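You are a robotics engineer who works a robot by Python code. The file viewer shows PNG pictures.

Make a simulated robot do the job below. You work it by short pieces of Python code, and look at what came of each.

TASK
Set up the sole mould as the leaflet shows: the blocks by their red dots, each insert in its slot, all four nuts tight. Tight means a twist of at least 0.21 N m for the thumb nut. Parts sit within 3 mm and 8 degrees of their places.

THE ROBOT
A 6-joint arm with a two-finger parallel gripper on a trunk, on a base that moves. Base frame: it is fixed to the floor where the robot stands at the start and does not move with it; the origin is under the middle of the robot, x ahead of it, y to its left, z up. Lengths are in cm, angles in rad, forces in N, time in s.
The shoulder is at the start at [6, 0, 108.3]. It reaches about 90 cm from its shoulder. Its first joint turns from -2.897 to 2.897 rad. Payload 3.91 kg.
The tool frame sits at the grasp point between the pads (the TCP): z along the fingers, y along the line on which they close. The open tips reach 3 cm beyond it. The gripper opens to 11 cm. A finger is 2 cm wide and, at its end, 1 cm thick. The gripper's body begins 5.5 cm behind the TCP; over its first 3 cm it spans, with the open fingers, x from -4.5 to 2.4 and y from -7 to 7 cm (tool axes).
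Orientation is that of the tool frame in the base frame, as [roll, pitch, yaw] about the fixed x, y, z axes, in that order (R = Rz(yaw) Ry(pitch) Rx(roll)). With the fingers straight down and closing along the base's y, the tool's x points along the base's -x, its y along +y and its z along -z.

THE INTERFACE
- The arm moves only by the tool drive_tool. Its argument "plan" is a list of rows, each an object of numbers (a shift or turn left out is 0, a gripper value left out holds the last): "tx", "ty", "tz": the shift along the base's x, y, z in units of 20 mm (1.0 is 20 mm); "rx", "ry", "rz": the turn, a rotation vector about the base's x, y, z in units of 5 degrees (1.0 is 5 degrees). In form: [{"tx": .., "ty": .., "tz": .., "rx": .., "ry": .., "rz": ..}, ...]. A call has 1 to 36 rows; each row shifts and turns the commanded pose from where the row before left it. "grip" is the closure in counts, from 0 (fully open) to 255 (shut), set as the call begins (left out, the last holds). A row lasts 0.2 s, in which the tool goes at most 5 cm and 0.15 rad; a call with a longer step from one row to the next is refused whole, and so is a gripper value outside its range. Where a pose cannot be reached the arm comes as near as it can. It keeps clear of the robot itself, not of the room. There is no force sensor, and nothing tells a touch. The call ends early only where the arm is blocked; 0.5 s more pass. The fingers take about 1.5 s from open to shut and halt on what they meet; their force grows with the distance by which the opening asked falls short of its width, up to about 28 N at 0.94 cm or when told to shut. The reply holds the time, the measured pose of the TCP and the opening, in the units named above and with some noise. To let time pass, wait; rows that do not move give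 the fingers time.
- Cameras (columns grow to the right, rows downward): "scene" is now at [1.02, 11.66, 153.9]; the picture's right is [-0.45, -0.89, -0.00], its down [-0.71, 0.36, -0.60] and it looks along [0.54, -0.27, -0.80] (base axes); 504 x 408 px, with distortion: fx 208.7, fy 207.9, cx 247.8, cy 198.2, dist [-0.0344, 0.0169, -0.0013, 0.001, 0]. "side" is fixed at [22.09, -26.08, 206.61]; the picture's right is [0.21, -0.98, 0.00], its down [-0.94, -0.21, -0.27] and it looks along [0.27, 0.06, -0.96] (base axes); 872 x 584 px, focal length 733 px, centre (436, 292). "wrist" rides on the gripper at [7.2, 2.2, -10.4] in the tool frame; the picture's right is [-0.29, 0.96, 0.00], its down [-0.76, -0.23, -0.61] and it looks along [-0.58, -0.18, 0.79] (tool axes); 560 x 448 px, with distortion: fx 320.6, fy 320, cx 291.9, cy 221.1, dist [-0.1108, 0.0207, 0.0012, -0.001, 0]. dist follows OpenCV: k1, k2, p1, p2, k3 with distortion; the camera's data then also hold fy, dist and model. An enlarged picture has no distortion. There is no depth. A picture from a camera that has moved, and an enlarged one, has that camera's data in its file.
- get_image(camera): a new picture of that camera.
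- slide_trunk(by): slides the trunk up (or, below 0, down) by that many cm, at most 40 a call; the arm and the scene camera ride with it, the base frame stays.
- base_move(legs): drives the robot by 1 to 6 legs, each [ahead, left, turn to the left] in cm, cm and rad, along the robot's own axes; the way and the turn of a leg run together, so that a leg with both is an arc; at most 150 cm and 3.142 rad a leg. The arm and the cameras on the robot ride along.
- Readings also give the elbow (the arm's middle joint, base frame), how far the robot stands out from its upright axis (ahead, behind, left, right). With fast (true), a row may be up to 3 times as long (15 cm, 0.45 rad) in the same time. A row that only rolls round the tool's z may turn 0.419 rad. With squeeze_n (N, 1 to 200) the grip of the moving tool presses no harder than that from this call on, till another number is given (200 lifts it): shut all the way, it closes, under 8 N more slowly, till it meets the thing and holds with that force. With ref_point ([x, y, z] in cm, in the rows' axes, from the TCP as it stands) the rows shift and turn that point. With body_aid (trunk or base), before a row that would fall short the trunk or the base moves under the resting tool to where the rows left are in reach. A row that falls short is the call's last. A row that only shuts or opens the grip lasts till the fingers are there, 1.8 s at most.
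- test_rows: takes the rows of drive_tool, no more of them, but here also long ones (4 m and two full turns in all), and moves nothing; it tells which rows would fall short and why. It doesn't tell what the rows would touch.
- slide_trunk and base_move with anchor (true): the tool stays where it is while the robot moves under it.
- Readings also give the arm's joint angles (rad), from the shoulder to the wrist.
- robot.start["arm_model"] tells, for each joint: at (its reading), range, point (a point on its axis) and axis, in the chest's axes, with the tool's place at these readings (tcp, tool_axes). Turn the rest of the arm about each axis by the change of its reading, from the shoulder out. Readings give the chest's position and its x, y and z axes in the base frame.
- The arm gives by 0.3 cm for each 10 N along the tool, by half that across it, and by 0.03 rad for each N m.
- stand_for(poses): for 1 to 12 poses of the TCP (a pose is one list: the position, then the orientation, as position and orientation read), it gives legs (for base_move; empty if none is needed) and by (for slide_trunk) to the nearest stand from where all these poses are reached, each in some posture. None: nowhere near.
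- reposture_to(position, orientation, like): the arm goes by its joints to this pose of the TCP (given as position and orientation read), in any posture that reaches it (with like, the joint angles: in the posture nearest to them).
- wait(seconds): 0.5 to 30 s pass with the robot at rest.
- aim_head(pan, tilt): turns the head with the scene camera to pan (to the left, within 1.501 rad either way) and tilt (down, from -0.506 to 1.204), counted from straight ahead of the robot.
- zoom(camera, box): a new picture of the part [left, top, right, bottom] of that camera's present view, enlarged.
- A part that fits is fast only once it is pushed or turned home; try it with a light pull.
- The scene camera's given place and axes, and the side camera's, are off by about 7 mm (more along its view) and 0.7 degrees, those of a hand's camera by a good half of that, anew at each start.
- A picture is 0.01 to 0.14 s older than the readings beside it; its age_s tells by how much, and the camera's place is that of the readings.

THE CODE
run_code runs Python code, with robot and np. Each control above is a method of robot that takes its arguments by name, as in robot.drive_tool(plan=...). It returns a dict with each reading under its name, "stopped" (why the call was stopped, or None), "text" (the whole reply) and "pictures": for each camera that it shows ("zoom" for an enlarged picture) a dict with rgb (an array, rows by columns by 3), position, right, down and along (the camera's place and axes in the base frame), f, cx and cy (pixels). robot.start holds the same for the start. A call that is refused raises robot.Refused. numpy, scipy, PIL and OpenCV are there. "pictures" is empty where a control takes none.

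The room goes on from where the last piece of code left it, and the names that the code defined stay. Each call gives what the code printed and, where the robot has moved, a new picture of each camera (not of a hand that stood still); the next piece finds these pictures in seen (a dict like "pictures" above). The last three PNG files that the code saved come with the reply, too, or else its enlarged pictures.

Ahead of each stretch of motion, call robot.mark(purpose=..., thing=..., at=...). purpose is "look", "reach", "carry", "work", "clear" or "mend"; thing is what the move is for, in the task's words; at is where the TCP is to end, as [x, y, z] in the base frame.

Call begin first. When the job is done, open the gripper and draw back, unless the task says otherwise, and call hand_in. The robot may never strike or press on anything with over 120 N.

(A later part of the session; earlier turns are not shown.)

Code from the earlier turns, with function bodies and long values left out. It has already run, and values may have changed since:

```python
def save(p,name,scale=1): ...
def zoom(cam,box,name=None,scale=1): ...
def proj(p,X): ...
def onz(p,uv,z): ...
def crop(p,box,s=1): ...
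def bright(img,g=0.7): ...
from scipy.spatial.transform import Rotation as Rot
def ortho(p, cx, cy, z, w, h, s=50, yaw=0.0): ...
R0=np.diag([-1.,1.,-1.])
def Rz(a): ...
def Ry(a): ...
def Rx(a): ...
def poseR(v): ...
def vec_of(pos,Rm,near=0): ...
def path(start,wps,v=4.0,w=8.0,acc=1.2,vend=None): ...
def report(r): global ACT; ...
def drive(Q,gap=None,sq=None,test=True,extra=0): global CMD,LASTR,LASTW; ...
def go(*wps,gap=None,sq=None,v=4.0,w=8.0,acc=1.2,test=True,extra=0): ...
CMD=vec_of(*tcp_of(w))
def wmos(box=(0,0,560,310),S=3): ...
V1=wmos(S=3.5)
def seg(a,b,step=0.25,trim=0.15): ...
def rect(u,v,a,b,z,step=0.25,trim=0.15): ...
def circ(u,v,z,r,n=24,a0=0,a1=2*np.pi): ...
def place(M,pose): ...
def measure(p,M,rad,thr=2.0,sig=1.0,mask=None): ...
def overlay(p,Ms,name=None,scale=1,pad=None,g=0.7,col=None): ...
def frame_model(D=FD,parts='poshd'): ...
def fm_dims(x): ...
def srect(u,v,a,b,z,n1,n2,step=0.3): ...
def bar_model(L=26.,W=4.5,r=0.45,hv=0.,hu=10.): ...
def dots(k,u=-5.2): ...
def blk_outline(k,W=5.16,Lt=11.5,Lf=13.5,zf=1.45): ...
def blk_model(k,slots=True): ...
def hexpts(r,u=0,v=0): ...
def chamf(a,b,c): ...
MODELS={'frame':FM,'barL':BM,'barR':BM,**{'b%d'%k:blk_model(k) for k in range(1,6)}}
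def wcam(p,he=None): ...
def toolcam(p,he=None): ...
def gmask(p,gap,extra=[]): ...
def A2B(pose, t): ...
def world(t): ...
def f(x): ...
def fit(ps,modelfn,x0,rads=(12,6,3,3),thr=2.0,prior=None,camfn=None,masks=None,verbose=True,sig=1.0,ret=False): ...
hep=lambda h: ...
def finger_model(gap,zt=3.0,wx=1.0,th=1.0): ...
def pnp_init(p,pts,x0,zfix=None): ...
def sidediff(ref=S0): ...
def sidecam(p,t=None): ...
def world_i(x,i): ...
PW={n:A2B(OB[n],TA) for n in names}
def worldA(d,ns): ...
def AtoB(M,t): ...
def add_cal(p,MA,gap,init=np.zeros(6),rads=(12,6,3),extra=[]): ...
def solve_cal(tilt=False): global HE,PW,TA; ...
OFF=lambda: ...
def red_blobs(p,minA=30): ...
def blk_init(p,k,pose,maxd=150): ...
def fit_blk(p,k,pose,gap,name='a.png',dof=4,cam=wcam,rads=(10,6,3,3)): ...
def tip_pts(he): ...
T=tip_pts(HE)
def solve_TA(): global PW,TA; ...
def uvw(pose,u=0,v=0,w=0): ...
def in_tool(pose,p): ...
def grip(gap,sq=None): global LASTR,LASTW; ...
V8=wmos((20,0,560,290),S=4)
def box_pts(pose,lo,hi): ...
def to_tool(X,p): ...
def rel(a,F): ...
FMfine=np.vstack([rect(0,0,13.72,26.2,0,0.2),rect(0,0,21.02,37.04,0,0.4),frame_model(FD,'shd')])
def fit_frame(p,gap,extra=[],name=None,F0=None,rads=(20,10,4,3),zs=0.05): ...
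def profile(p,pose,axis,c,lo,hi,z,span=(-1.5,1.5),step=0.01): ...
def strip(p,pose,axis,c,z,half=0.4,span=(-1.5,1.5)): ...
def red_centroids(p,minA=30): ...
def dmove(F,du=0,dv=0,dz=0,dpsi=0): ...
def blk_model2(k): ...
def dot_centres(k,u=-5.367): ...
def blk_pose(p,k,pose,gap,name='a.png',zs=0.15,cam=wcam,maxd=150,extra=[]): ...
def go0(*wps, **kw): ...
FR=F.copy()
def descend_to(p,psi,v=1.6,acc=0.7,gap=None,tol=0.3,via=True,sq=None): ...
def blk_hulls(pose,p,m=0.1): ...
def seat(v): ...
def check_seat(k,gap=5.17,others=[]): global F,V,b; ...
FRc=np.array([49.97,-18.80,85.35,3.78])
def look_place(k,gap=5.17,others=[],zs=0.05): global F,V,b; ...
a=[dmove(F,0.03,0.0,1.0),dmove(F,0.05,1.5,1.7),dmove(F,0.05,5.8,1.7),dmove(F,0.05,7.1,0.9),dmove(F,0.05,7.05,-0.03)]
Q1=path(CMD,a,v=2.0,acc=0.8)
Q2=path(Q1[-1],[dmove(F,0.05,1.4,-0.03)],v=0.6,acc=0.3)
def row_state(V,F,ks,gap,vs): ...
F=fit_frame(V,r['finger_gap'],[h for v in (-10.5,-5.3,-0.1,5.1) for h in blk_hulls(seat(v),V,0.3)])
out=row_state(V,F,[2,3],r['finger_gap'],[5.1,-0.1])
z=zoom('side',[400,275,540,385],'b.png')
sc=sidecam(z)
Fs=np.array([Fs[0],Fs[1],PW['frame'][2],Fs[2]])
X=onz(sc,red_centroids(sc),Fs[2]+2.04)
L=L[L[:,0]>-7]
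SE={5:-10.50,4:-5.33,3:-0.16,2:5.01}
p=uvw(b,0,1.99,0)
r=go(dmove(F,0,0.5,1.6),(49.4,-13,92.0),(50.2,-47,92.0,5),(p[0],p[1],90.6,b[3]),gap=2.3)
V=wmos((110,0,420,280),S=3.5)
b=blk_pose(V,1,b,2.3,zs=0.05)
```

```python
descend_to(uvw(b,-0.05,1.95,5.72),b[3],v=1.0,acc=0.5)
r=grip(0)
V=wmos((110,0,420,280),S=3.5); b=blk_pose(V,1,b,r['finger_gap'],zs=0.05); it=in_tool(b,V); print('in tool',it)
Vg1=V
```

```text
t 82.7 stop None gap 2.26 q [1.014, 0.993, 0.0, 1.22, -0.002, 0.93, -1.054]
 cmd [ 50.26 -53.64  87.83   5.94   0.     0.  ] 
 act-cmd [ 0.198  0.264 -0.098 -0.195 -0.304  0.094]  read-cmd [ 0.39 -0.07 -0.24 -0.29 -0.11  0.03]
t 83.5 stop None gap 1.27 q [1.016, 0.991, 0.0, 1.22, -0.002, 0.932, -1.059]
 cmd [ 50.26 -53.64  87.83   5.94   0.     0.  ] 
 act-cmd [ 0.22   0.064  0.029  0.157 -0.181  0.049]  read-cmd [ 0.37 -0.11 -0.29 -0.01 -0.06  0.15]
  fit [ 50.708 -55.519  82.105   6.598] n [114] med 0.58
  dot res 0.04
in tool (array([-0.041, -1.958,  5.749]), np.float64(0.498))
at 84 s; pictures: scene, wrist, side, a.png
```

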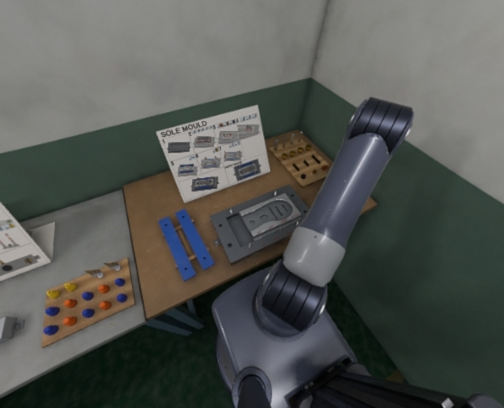

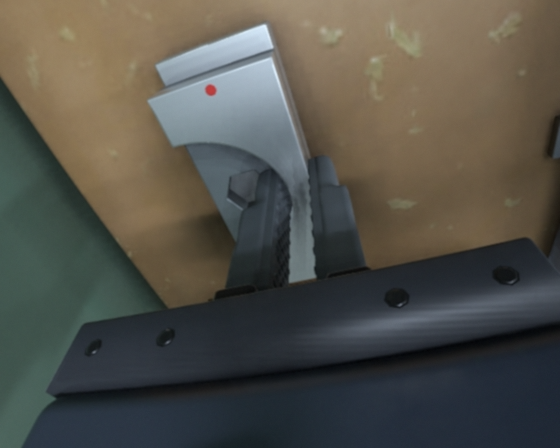

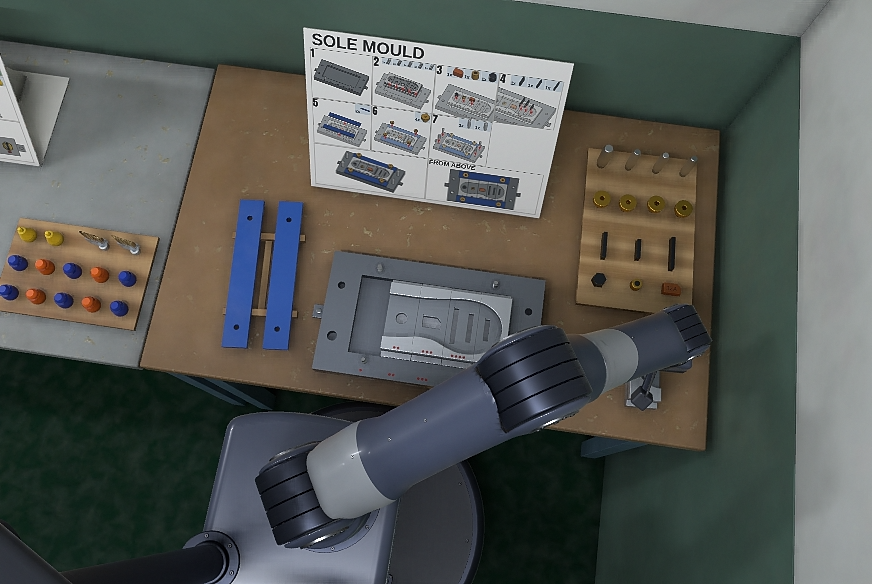

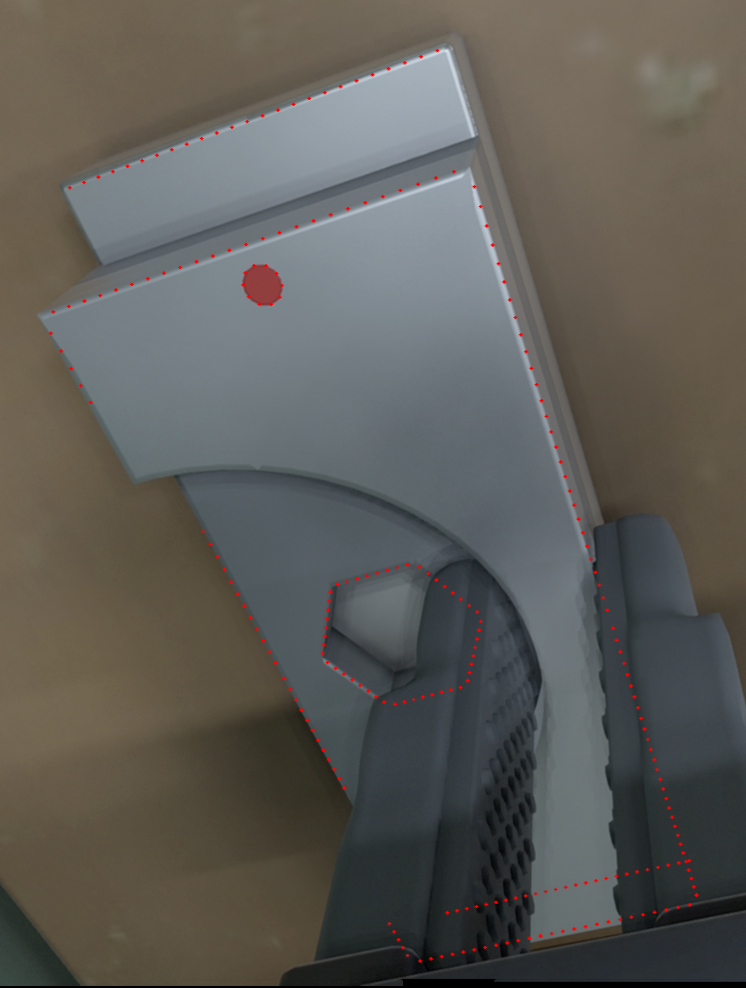

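```python
p=uvw(FRc,it[0][0]-0.1,10.36-it[0][1],it[0][2]+2.45)
robot.mark(purpose='carry',thing='block with one red dot',at=[round(p[0],1),round(p[1],1),89.4])
r=go((CMD[0],CMD[1],CMD[2]+1.6),v=0.8,acc=0.4)
V=wmos((110,0,420,280),S=3.5); b=blk_pose(V,1,[*(ACT[:3]+poseR(ACT)@it[0]),ACT[3]+it[1]],r['finger_gap'],zs=0.1); print('in tool',in_tool(b,V))
print(red_centroids(Vg1),red_centroids(V))
save(np.stack([Vg1['rgb'][...,1],V['rgb'][...,1],V['rgb'][...,1]],-1),'b.png',0.8)
```

```text
t 84.9 stop None gap 1.27 q [1.016, 0.965, 0.0, 1.215, 0.0, 0.967, -1.065]
 cmd [ 50.26 -53.64  89.43   5.94   0.     0.  ] 
 act-cmd [ 0.204  0.095 -0.182  0.249 -0.202  0.269]  read-cmd [ 0.3  -0.1  -0.21  0.34 -0.11  0.38]
  fit [ 50.698 -55.48   83.469   6.83 ] n [112] med 0.56
  dot res 0.04
in tool (array([-0.048, -1.973,  5.766]), np.float64(0.639))
[[463.08298052 365.68331922]] [[462.52136752 366.10683761]]
at 85 s; pictures: scene, wrist, side, a.png, b.png
```

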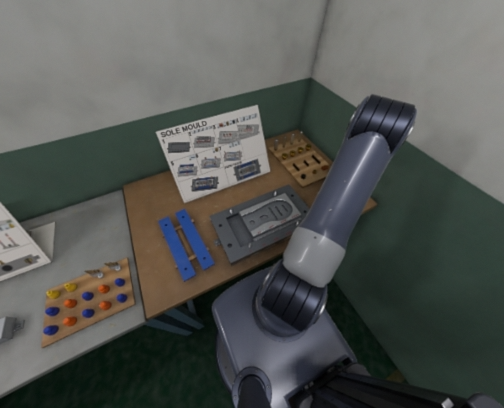

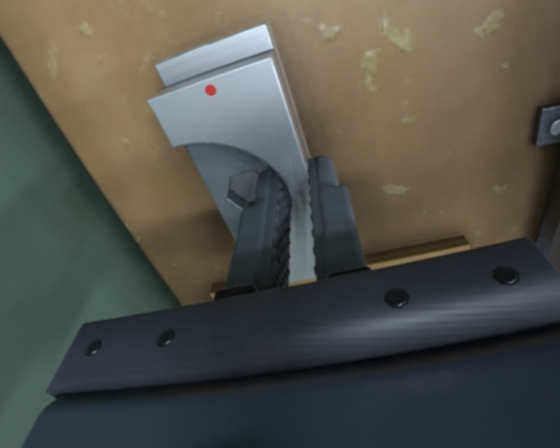

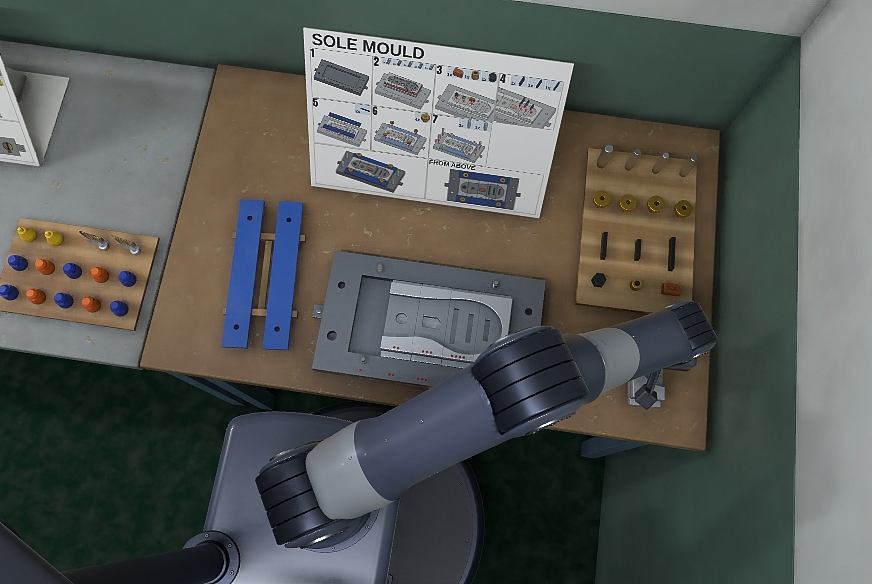

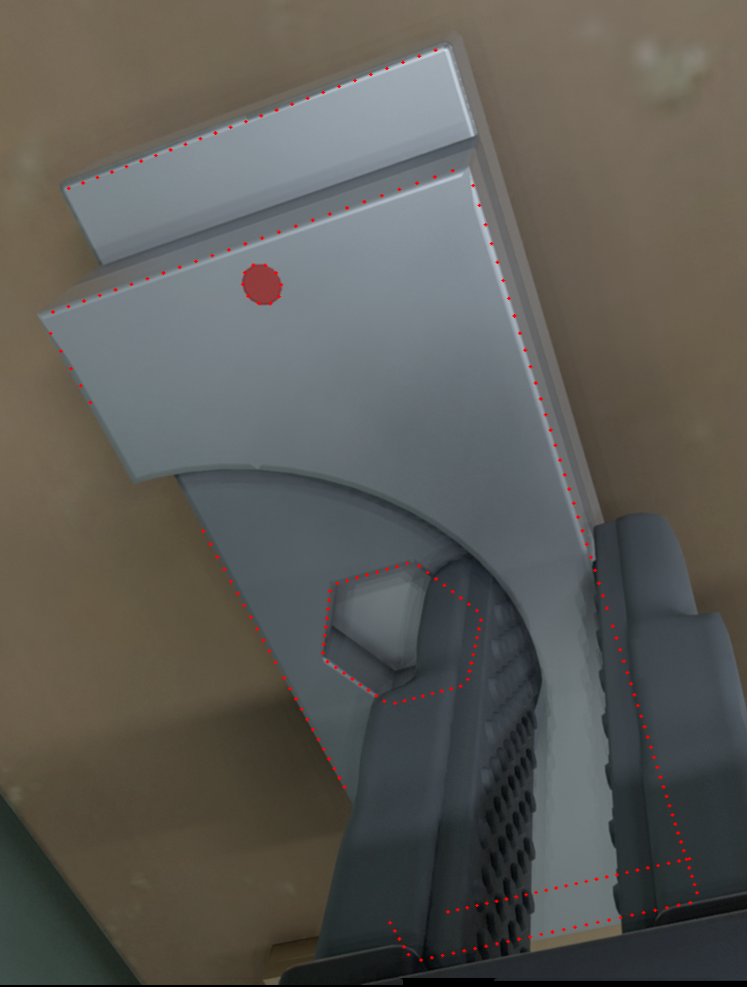

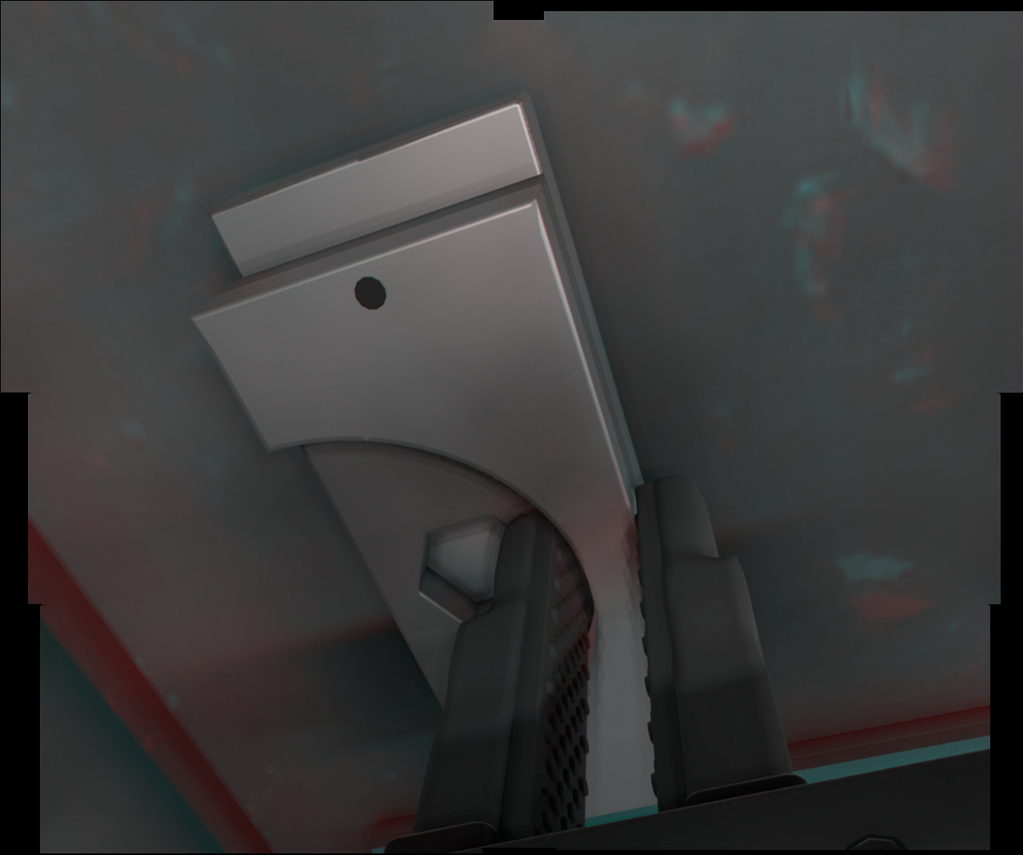

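```python
it=in_tool(b,V); psi=FRc[3]-it[1]-0.15
p=uvw(FRc,it[0][0]-0.12,10.36-it[0][1]+0.35,it[0][2]+0.6)
Q=path(CMD,[(CMD[0],CMD[1]+0.8,92.6,5.5),(50.8,-42,94.7,4),(49.5,-13,94.6,psi),(p[0],p[1]-0.1,93.7),(p[0],p[1],p[2])],v=3.6,acc=1.0); print(len(Q))
r=drive(Q)
look_place(1,gap=1.27,others=[seat(SE[k]) for k in SE])
```

```text
20
t 89.7 stop None gap 1.27 q [-0.047, 0.483, 0.0, 2.08, 0.002, 0.578, 0.052]
 cmd [48.97 -6.16 91.72  2.99  0.    0.  ] 
 act-cmd [ 0.13   0.024 -0.083 -0.023 -0.205  0.033]  read-cmd [ 0.34 -0.04 -0.08  0.02 -0.11  0.03]
  fit [49.228 -8.077 85.893  3.637] n [102] med 0.7
  dot res 0.04
  fit [ 49.865 -18.901  85.319   3.671] n [164] med 0.2
in tool (array([-0.052, -1.953,  5.739]), np.float64(0.669)) rel [ 0.057 10.843  0.573 -0.034]
at 90 s; pictures: scene, wrist, side, a.png, b.png
```

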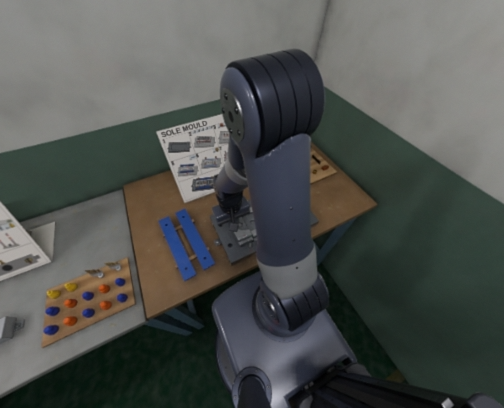

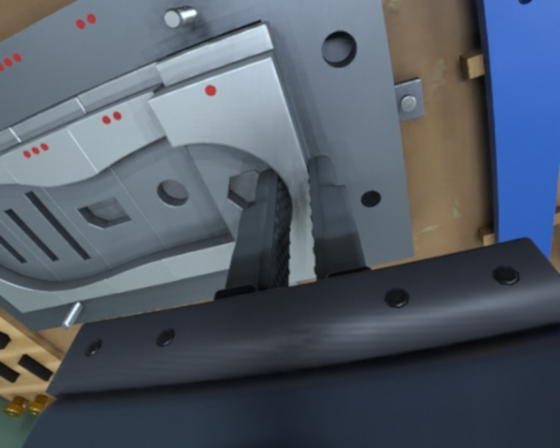

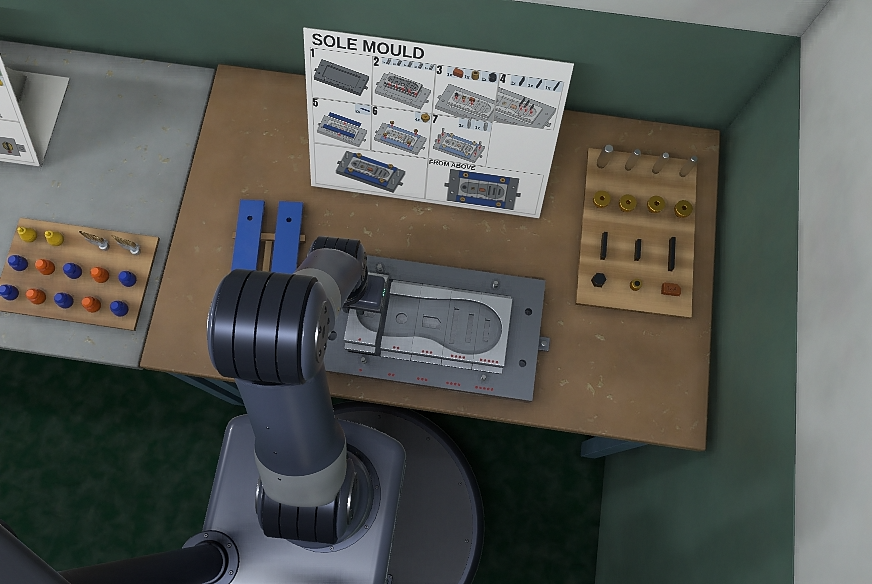

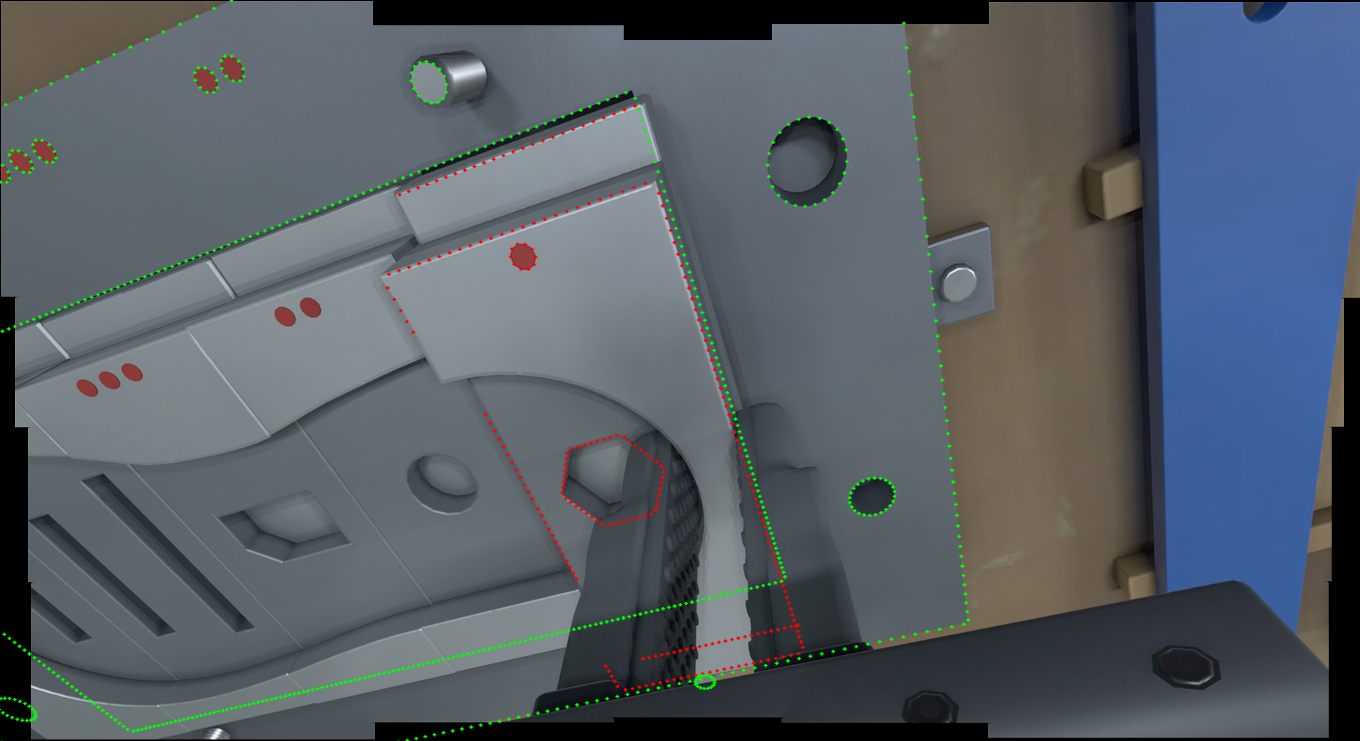

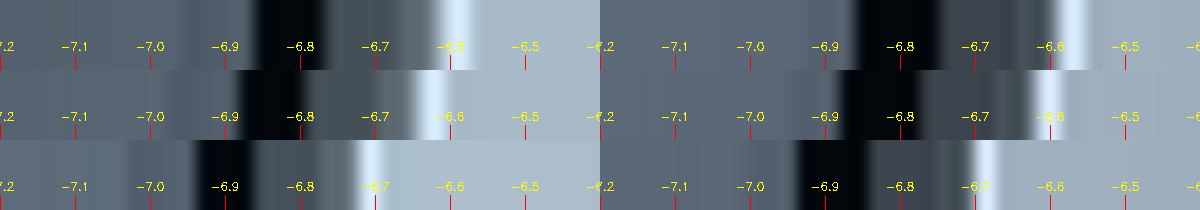

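```python
r=go(dmove(F,-0.04,-0.46,-0.15,0.3),dmove(F,-0.04,-0.46,-0.95,0.3),v=0.3,acc=0.3)
look_place(1,gap=1.27,others=[seat(SE[k]) for k in SE])
```

```text
t 91.2 stop None gap 1.28 q [-0.033, 0.51, 0.0, 2.084, -0.002, 0.557, 0.038]
 cmd [48.96 -6.62 90.77  3.29  0.    0.  ] 
 act-cmd [ 0.303 -0.024  0.069 -0.118 -0.61  -0.031]  read-cmd [ 0.34 -0.06  0.04 -0.11 -0.4  -0.15]
  fit [49.393 -8.589 85.099  3.989] n [96] med 0.8
  dot res 0.04
  fit [ 50.198 -18.831  85.303   3.951] n [178] med 0.42
in tool (array([-0.088, -1.949,  5.737]), np.float64(0.815)) rel [-0.097 10.273 -0.205  0.038]
at 91 s; pictures: scene, wrist, side, a.png, b.png
```

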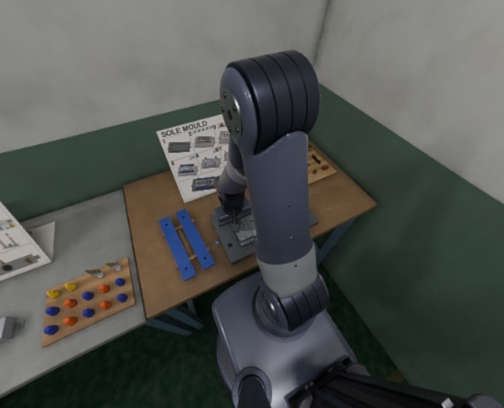

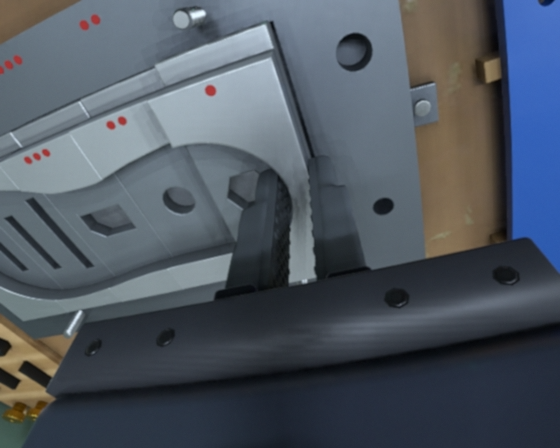

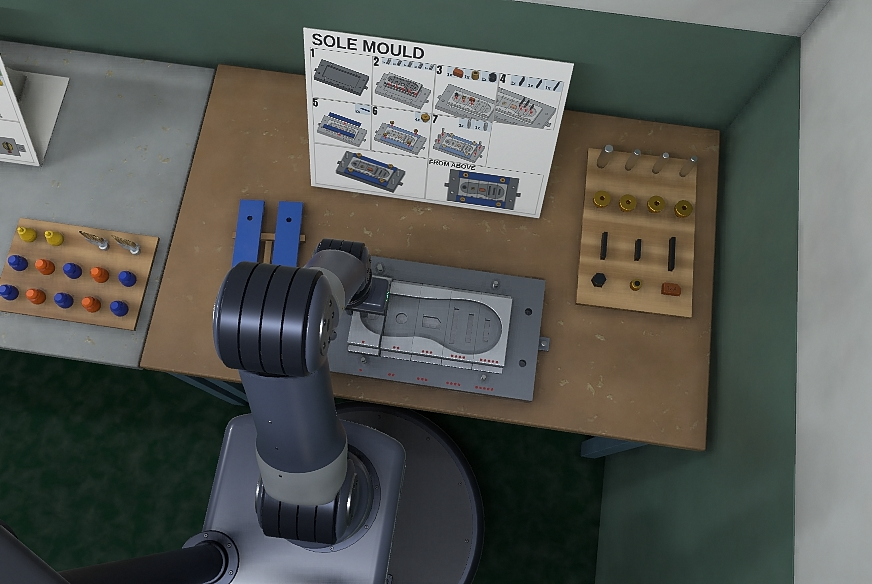

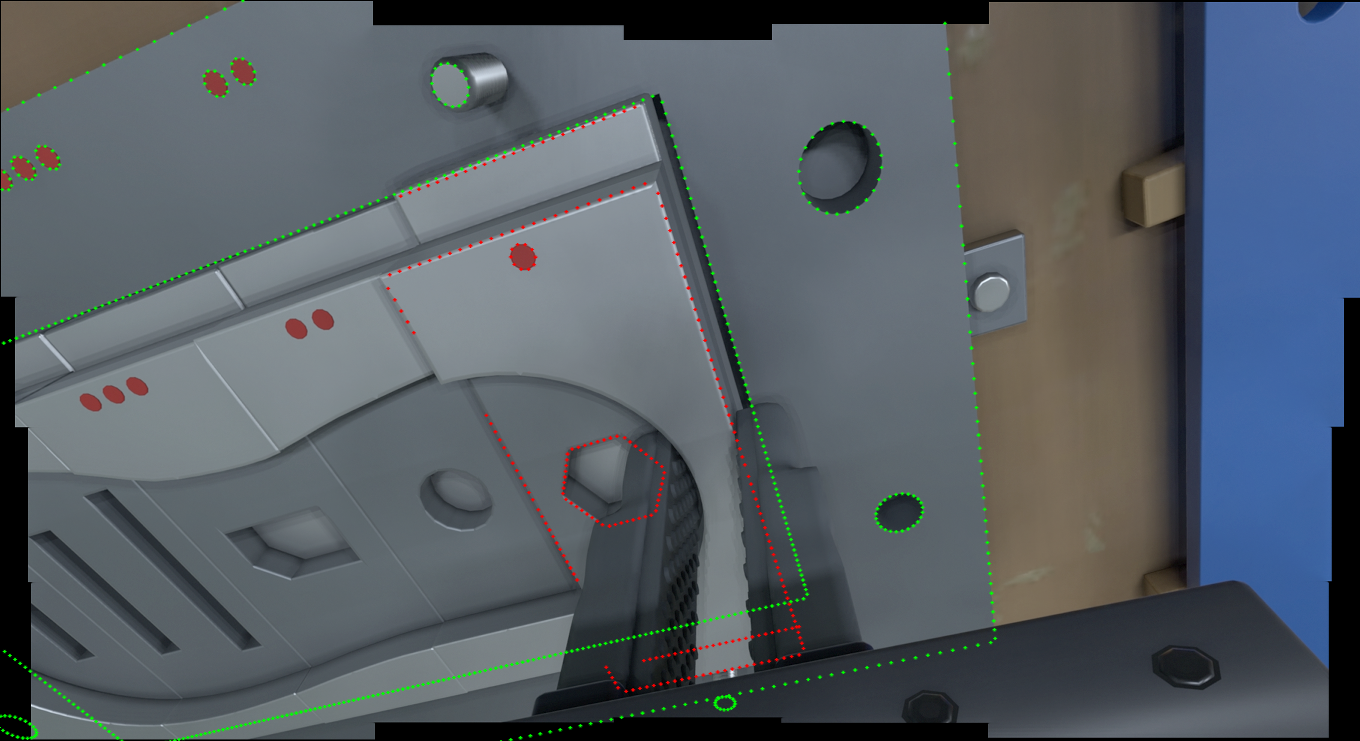

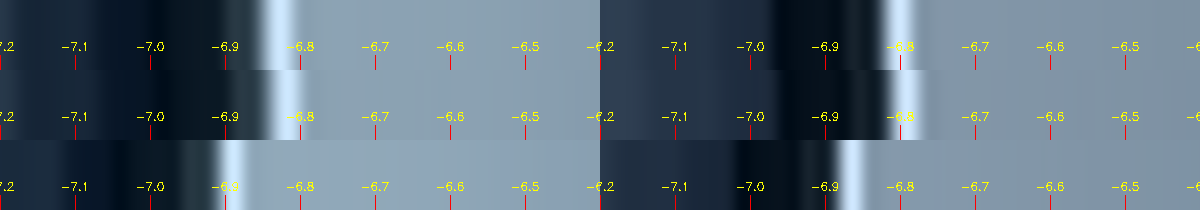

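```python
def true_tool(p,gap,extra=[],F0=None,M=None):
    F0=np.array(F if F0 is None else F0); pc=wcam(p); M=FMfine if M is None else M
    x=fit(pc,lambda x:place(M,x),[*F0[:4],0,0],rads=(8,4,3),masks=[gmask(p,gap,extra)],thr=1.2,verbose=False)
    Rf=Rz(np.radians(x[3]))@Ry(np.radians(x[4]))@Rx(np.radians(x[5]))
    return vec_of(Rf.T@(pc['tcp']-x[:3]),Rf.T@pc['Rt']),x
ex=blk_hulls(b,V)+[h for k in SE for h in blk_hulls(seat(SE[k]),V,0.3)]
print(*true_tool(V,1.27,ex),sep='\n'); print('cmd in frame',rel(CMD,FRc).round(3))
print('V8',true_tool(V8,5.17,blk_hulls([50.66,-29.05,85.97,3.7],V8),FR)[0], 'cmd',rel([50.59,-29.06,90.76,3.67],FRc).round(3))
print('V1',true_tool(V1,7.2,[],FR)[0], 'cmd',rel([49,-22,99,25],FRc).round(3))
za=zoom('wrist',[145,25,238,100],'a.png',1.6); zb=zoom('wrist',[215,0,308,75],'b.png',1.6)
```

```text
[-0.10759555 12.25162137  5.53248145 -0.79391006 -0.4482676  -0.273842  ]
[ 50.19650717 -18.83323102  85.25025137   3.96521658   0.15846902   0.24488532]
cmd in frame [-0.209 12.223  5.416 -0.489]
V8 [  0.01428566 -10.23168257   5.29666402  -0.10878188   0.07896455  -0.25449376] cmd [ -0.058 -10.279   5.41   -0.11 ]
V1 [-1.23605009 -2.99233322 13.50890497 21.24785696  0.38906367 -0.19834531] cmd [-1.179 -3.129 13.65  21.22 ]
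at 91 s; pictures: a.png, b.png
```

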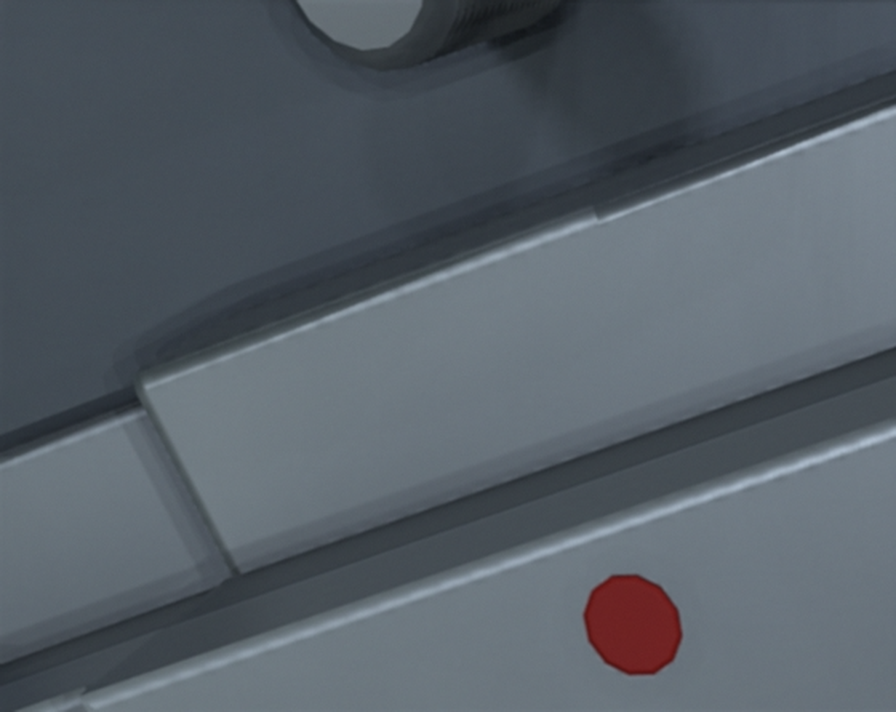

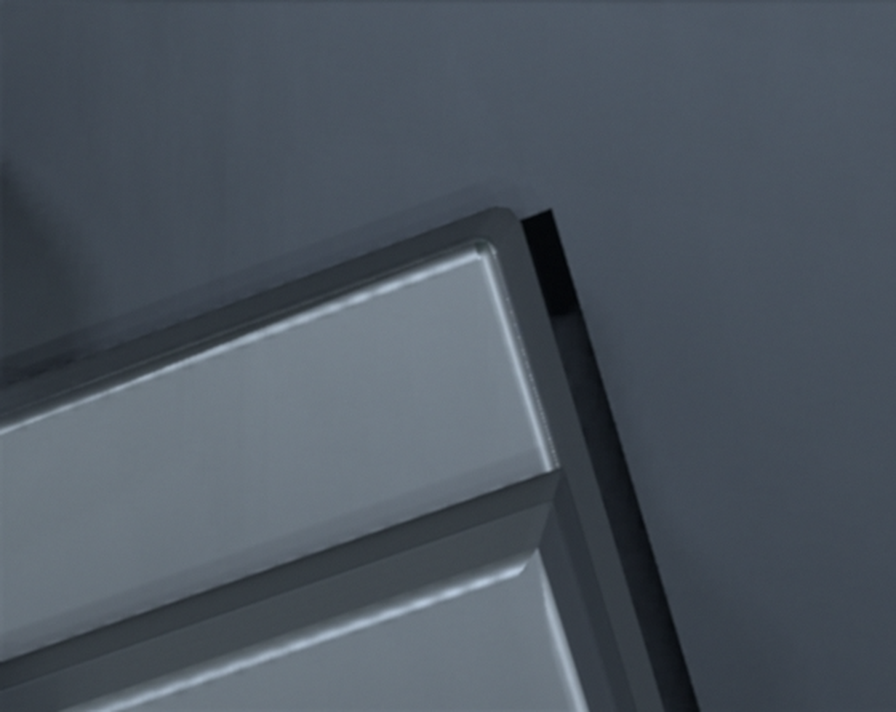

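```python
r=go(dmove(F,0.11,0.04,0.08,0.5),v=0.1,acc=0.1) if False else None
Q1=path(CMD,[dmove(F,0.10,0.04,0.1,0.45)],v=0.1,w=0.3,acc=0.2); Q2=path(Q1[-1],[dmove(F,0.10,0.04,-0.4,0.45)],v=0.2,acc=0.2)
r=drive(np.vstack([Q1,Q2[1:]]))
look_place(1,gap=1.27,others=[seat(SE[k]) for k in SE])
ex=blk_hulls(b,V)+[h for k in SE for h in blk_hulls(seat(SE[k]),V,0.3)]
print(true_tool(V,1.27,ex)[0].round(3),'cmd in frame',rel(CMD,FRc).round(3))
```

```text
t 92.5 stop None gap 1.3 q [-0.035, 0.524, 0.0, 2.08, -0.005, 0.545, 0.037]
 cmd [49.05 -6.57 90.37  3.74  0.    0.  ] 
 act-cmd [ 0.093  0.043  0.019 -0.271 -0.577 -0.165]  read-cmd [ 0.38 -0.19  0.08 -0.15 -0.57 -0.15]
  fit [49.351 -8.438 84.738  5.161] n [74] med 0.72
  dot res 0.02
  fit [ 49.916 -18.762  85.198   3.678] n [172] med 0.37
in tool (array([-0.146, -1.903,  5.651]), np.float64(1.689)) rel [ 0.098 10.338 -0.46   1.484]
[ 0.002 12.28   5.194 -0.215 -0.392 -0.387] cmd in frame [-0.109 12.263  5.016 -0.039]
at 93 s; pictures: scene, wrist, side, a.png, b.png
```

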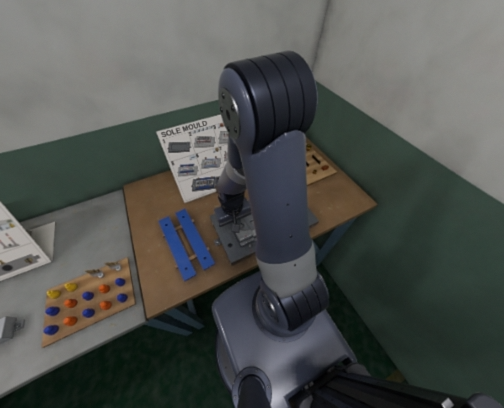

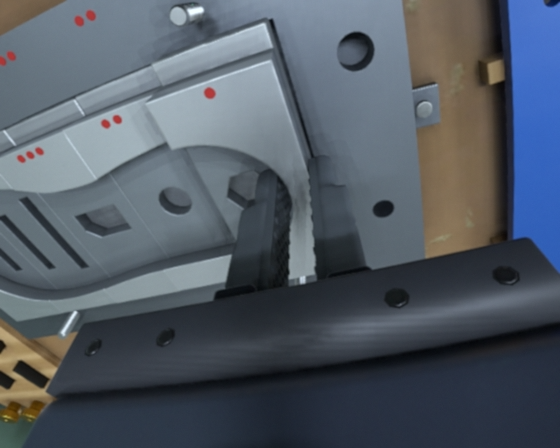

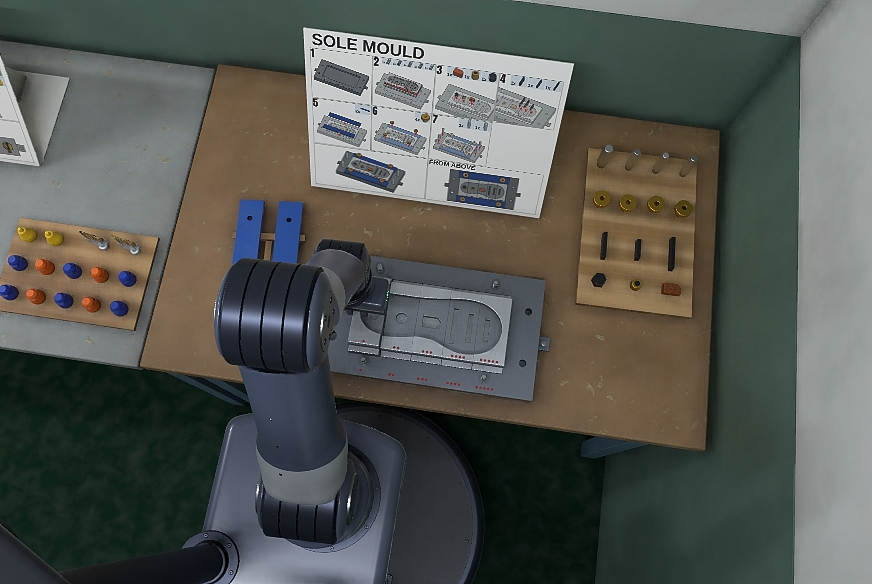

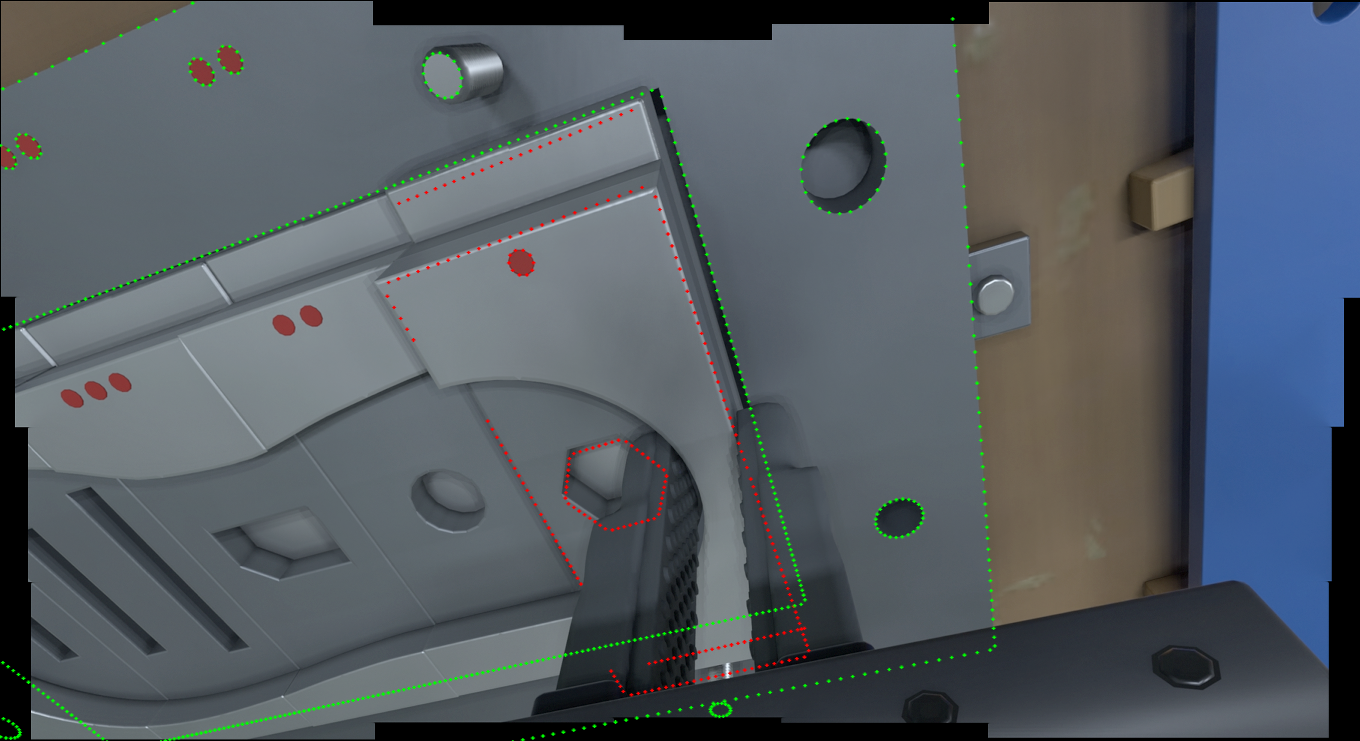

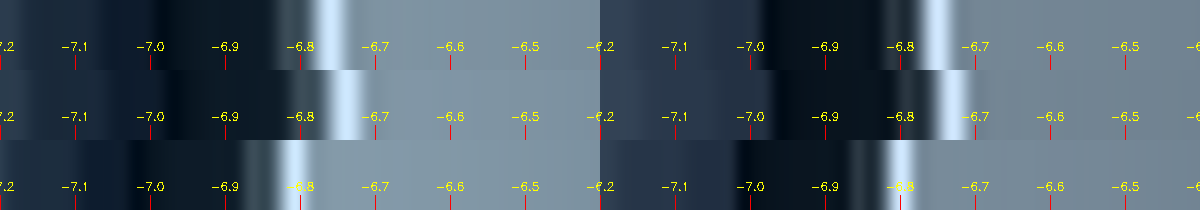

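```python
Vs=V
def fit_hand(p,M,x0,gap,rads=(14,8,4,3),extra=[],dotk=None):
    # pose in an upright tool frame (u=-x, v=y, w=-z)
    tc=toolcam(p); q=dict(tc); q['position']=R0@tc['position']
    for k in('right','down','along'): q[k]=R0@tc[k]
    pr=None
    if dotk:
        c=red_centroids(p); uv=proj(q,place(dot_centres(dotk),x0)[:,:3]); U=c[np.linalg.norm(uv[:,None]-c[None],axis=2).argmin(1)]
        pr=lambda x:(proj(q,place(dot_centres(dotk),x)[:,:3])-U).ravel()*5
    x=fit(q,lambda x:place(M,x),x0,rads=rads,masks=[gmask(p,gap,extra)],prior=pr); return x,q
x0,q0_=fit_hand(Vg1,MODELS['b1'],[0.05,-1.955,-5.745,0.3,0,0],1.27,dotk=1)
x1,q1_=fit_hand(Vs,MODELS['b1'],[-0.1,-1.955,-5.745,0.3,3,0],1.27,dotk=1)
overlay(q0_,[place(MODELS['b1'],x0)],'a.png',1.1,pad=40); overlay(q1_,[place(MODELS['b1'],x1)],'b.png',1,pad=40)
z=zoom('side',[320,260,420,380],'c.png')
```

```text
fit [ 0.028 -1.91  -5.682  0.231 -0.156  0.774] n [111] med 0.36
  fit [-0.13  -1.866 -5.631  0.093  2.757  1.456] n [113] med 0.33
at 93 s; pictures: a.png, b.png, c.png
```

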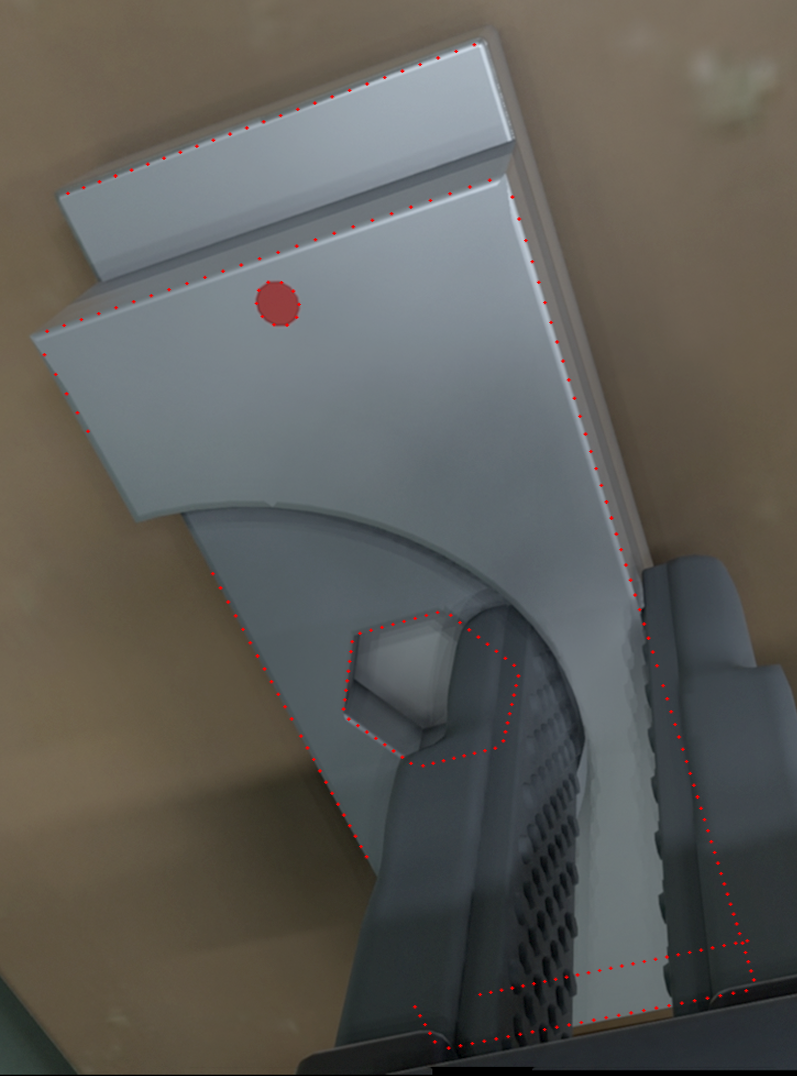

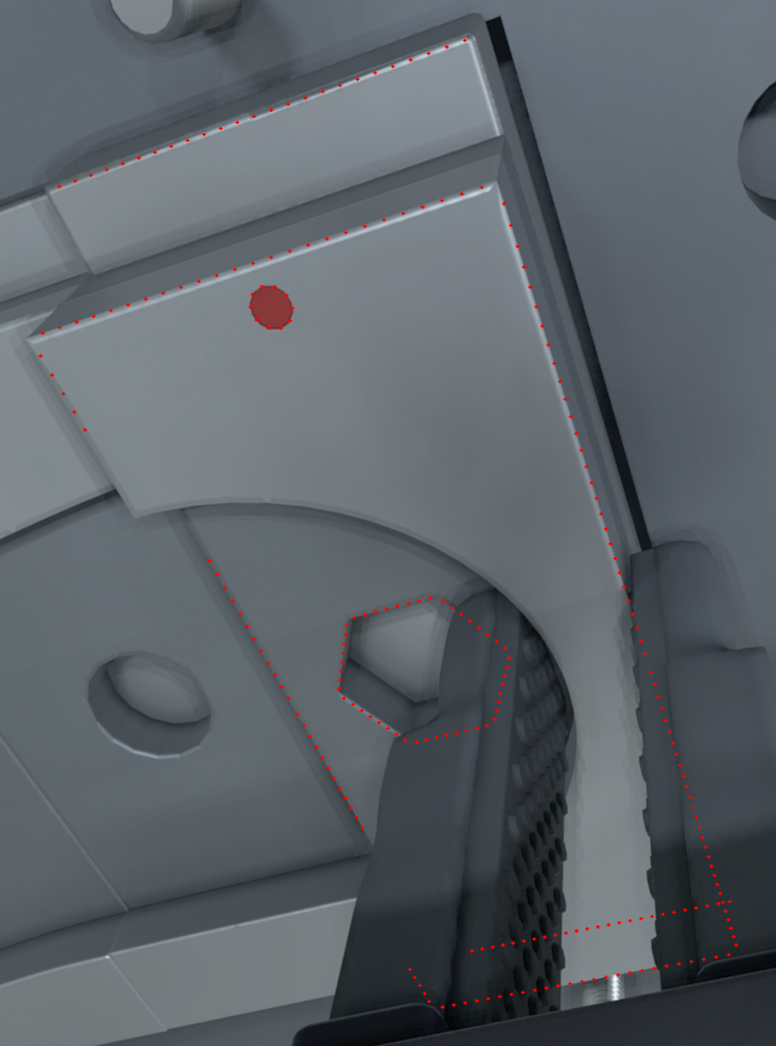

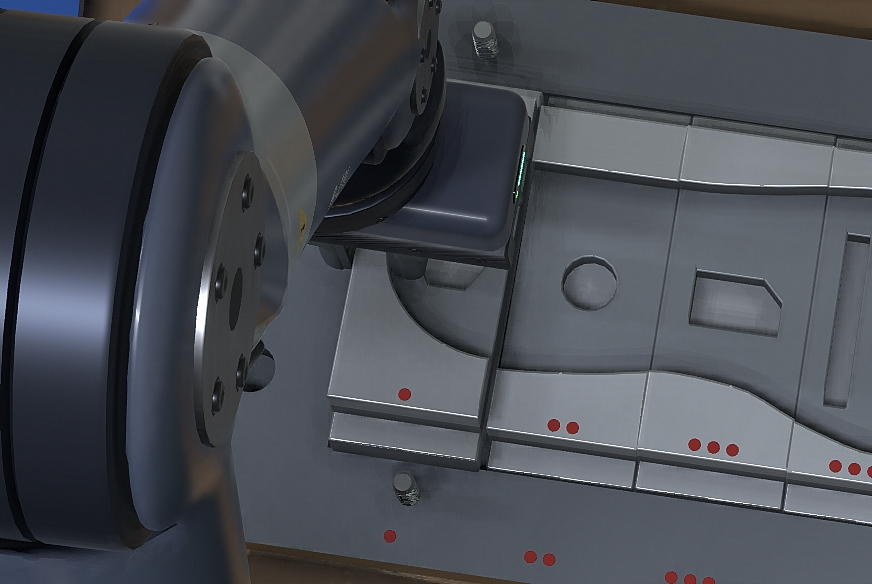

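```python
robot.mark(purpose='mend',thing='block with one red dot',at=[49.1,-6.6,89.4])
a=dmove(F,-0.03,0,0.55); a[4]=0.5
c=dmove(F,0.06,0.0,0.74); c[4]=1.3
r=go(a,c,v=0.25,w=0.5,acc=0.2)
def state1(x0):
    global V,F,xh,T
    V=wmos((20,0,560,290),S=4)
    xh,q=fit_hand(V,MODELS['b1'],x0,1.27,dotk=1)
    b=[*(ACT[:3]+poseR(ACT)@R0@xh[:3]),ACT[3]]
    ex=blk_hulls(b,V,0.3)+[h for k in SE for h in blk_hulls(seat(SE[k]),V,0.3)]
    F=fit_frame(V,1.27,ex); T,x6=true_tool(V,1.27,ex)
    Rb=poseR(T)@R0@Rz(np.radians(xh[3]))@Ry(np.radians(xh[4]))@Rx(np.radians(xh[5])); B=T[:3]+poseR(T)@R0@xh[:3]
    print('tool',T.round(3),'cmd',rel(CMD,FRc).round(3),'\nblock',B.round(3),Rot.from_matrix(Rb).as_euler('ZYX',degrees=True).round(2))
    print('corners',[(B+Rb@[u,v,0]).round(2).tolist() for u in(-6.8,6.8) for v in(-2.585,2.585)])
    zb=(B+Rb@[-6.8,0,0])[2]
    save(np.vstack([np.hstack([strip(wcam(V),F,0,-6.8,z,span=(B[1]+s0,B[1]+s0+1.5)) for s0 in(-2.0,0.5)]) for z in (0,zb,zb+1.57)]),'b.png')
    save(bright(crop(V,(450,60,1300,500))['rgb']),'a.png')
state1(x1)
```

```text
t 93.8 stop None gap 1.29 q [-0.037, 0.499, 0.0, 2.098, -0.003, 0.525, 0.033]
 cmd [49.11 -6.57 91.11  3.74  1.3   0.  ] 
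 act-cmd [ 0.102 -0.028 -0.202  0.145 -0.29  -0.155]  read-cmd [ 0.22 -0.14 -0.3   0.07 -0.1  -0.09]
  fit [-0.167 -1.865 -5.626  0.106  3.456  1.459] n [112] med 0.3
  fit [ 50.033 -18.908  85.28    3.667] n [132] med 0.2
tool [-0.035 12.328  5.632  0.221  1.045 -0.063] cmd [-0.049 12.263  5.756 -0.039] 
block [-0.092 10.456  0.006] [0.32 2.41 1.39]
corners [[-6.87, 7.83, 0.23], [-6.9, 13.0, 0.35], [6.71, 7.91, -0.34], [6.69, 13.08, -0.22]]
at 94 s; pictures: scene, wrist, side, b.png, a.png
```

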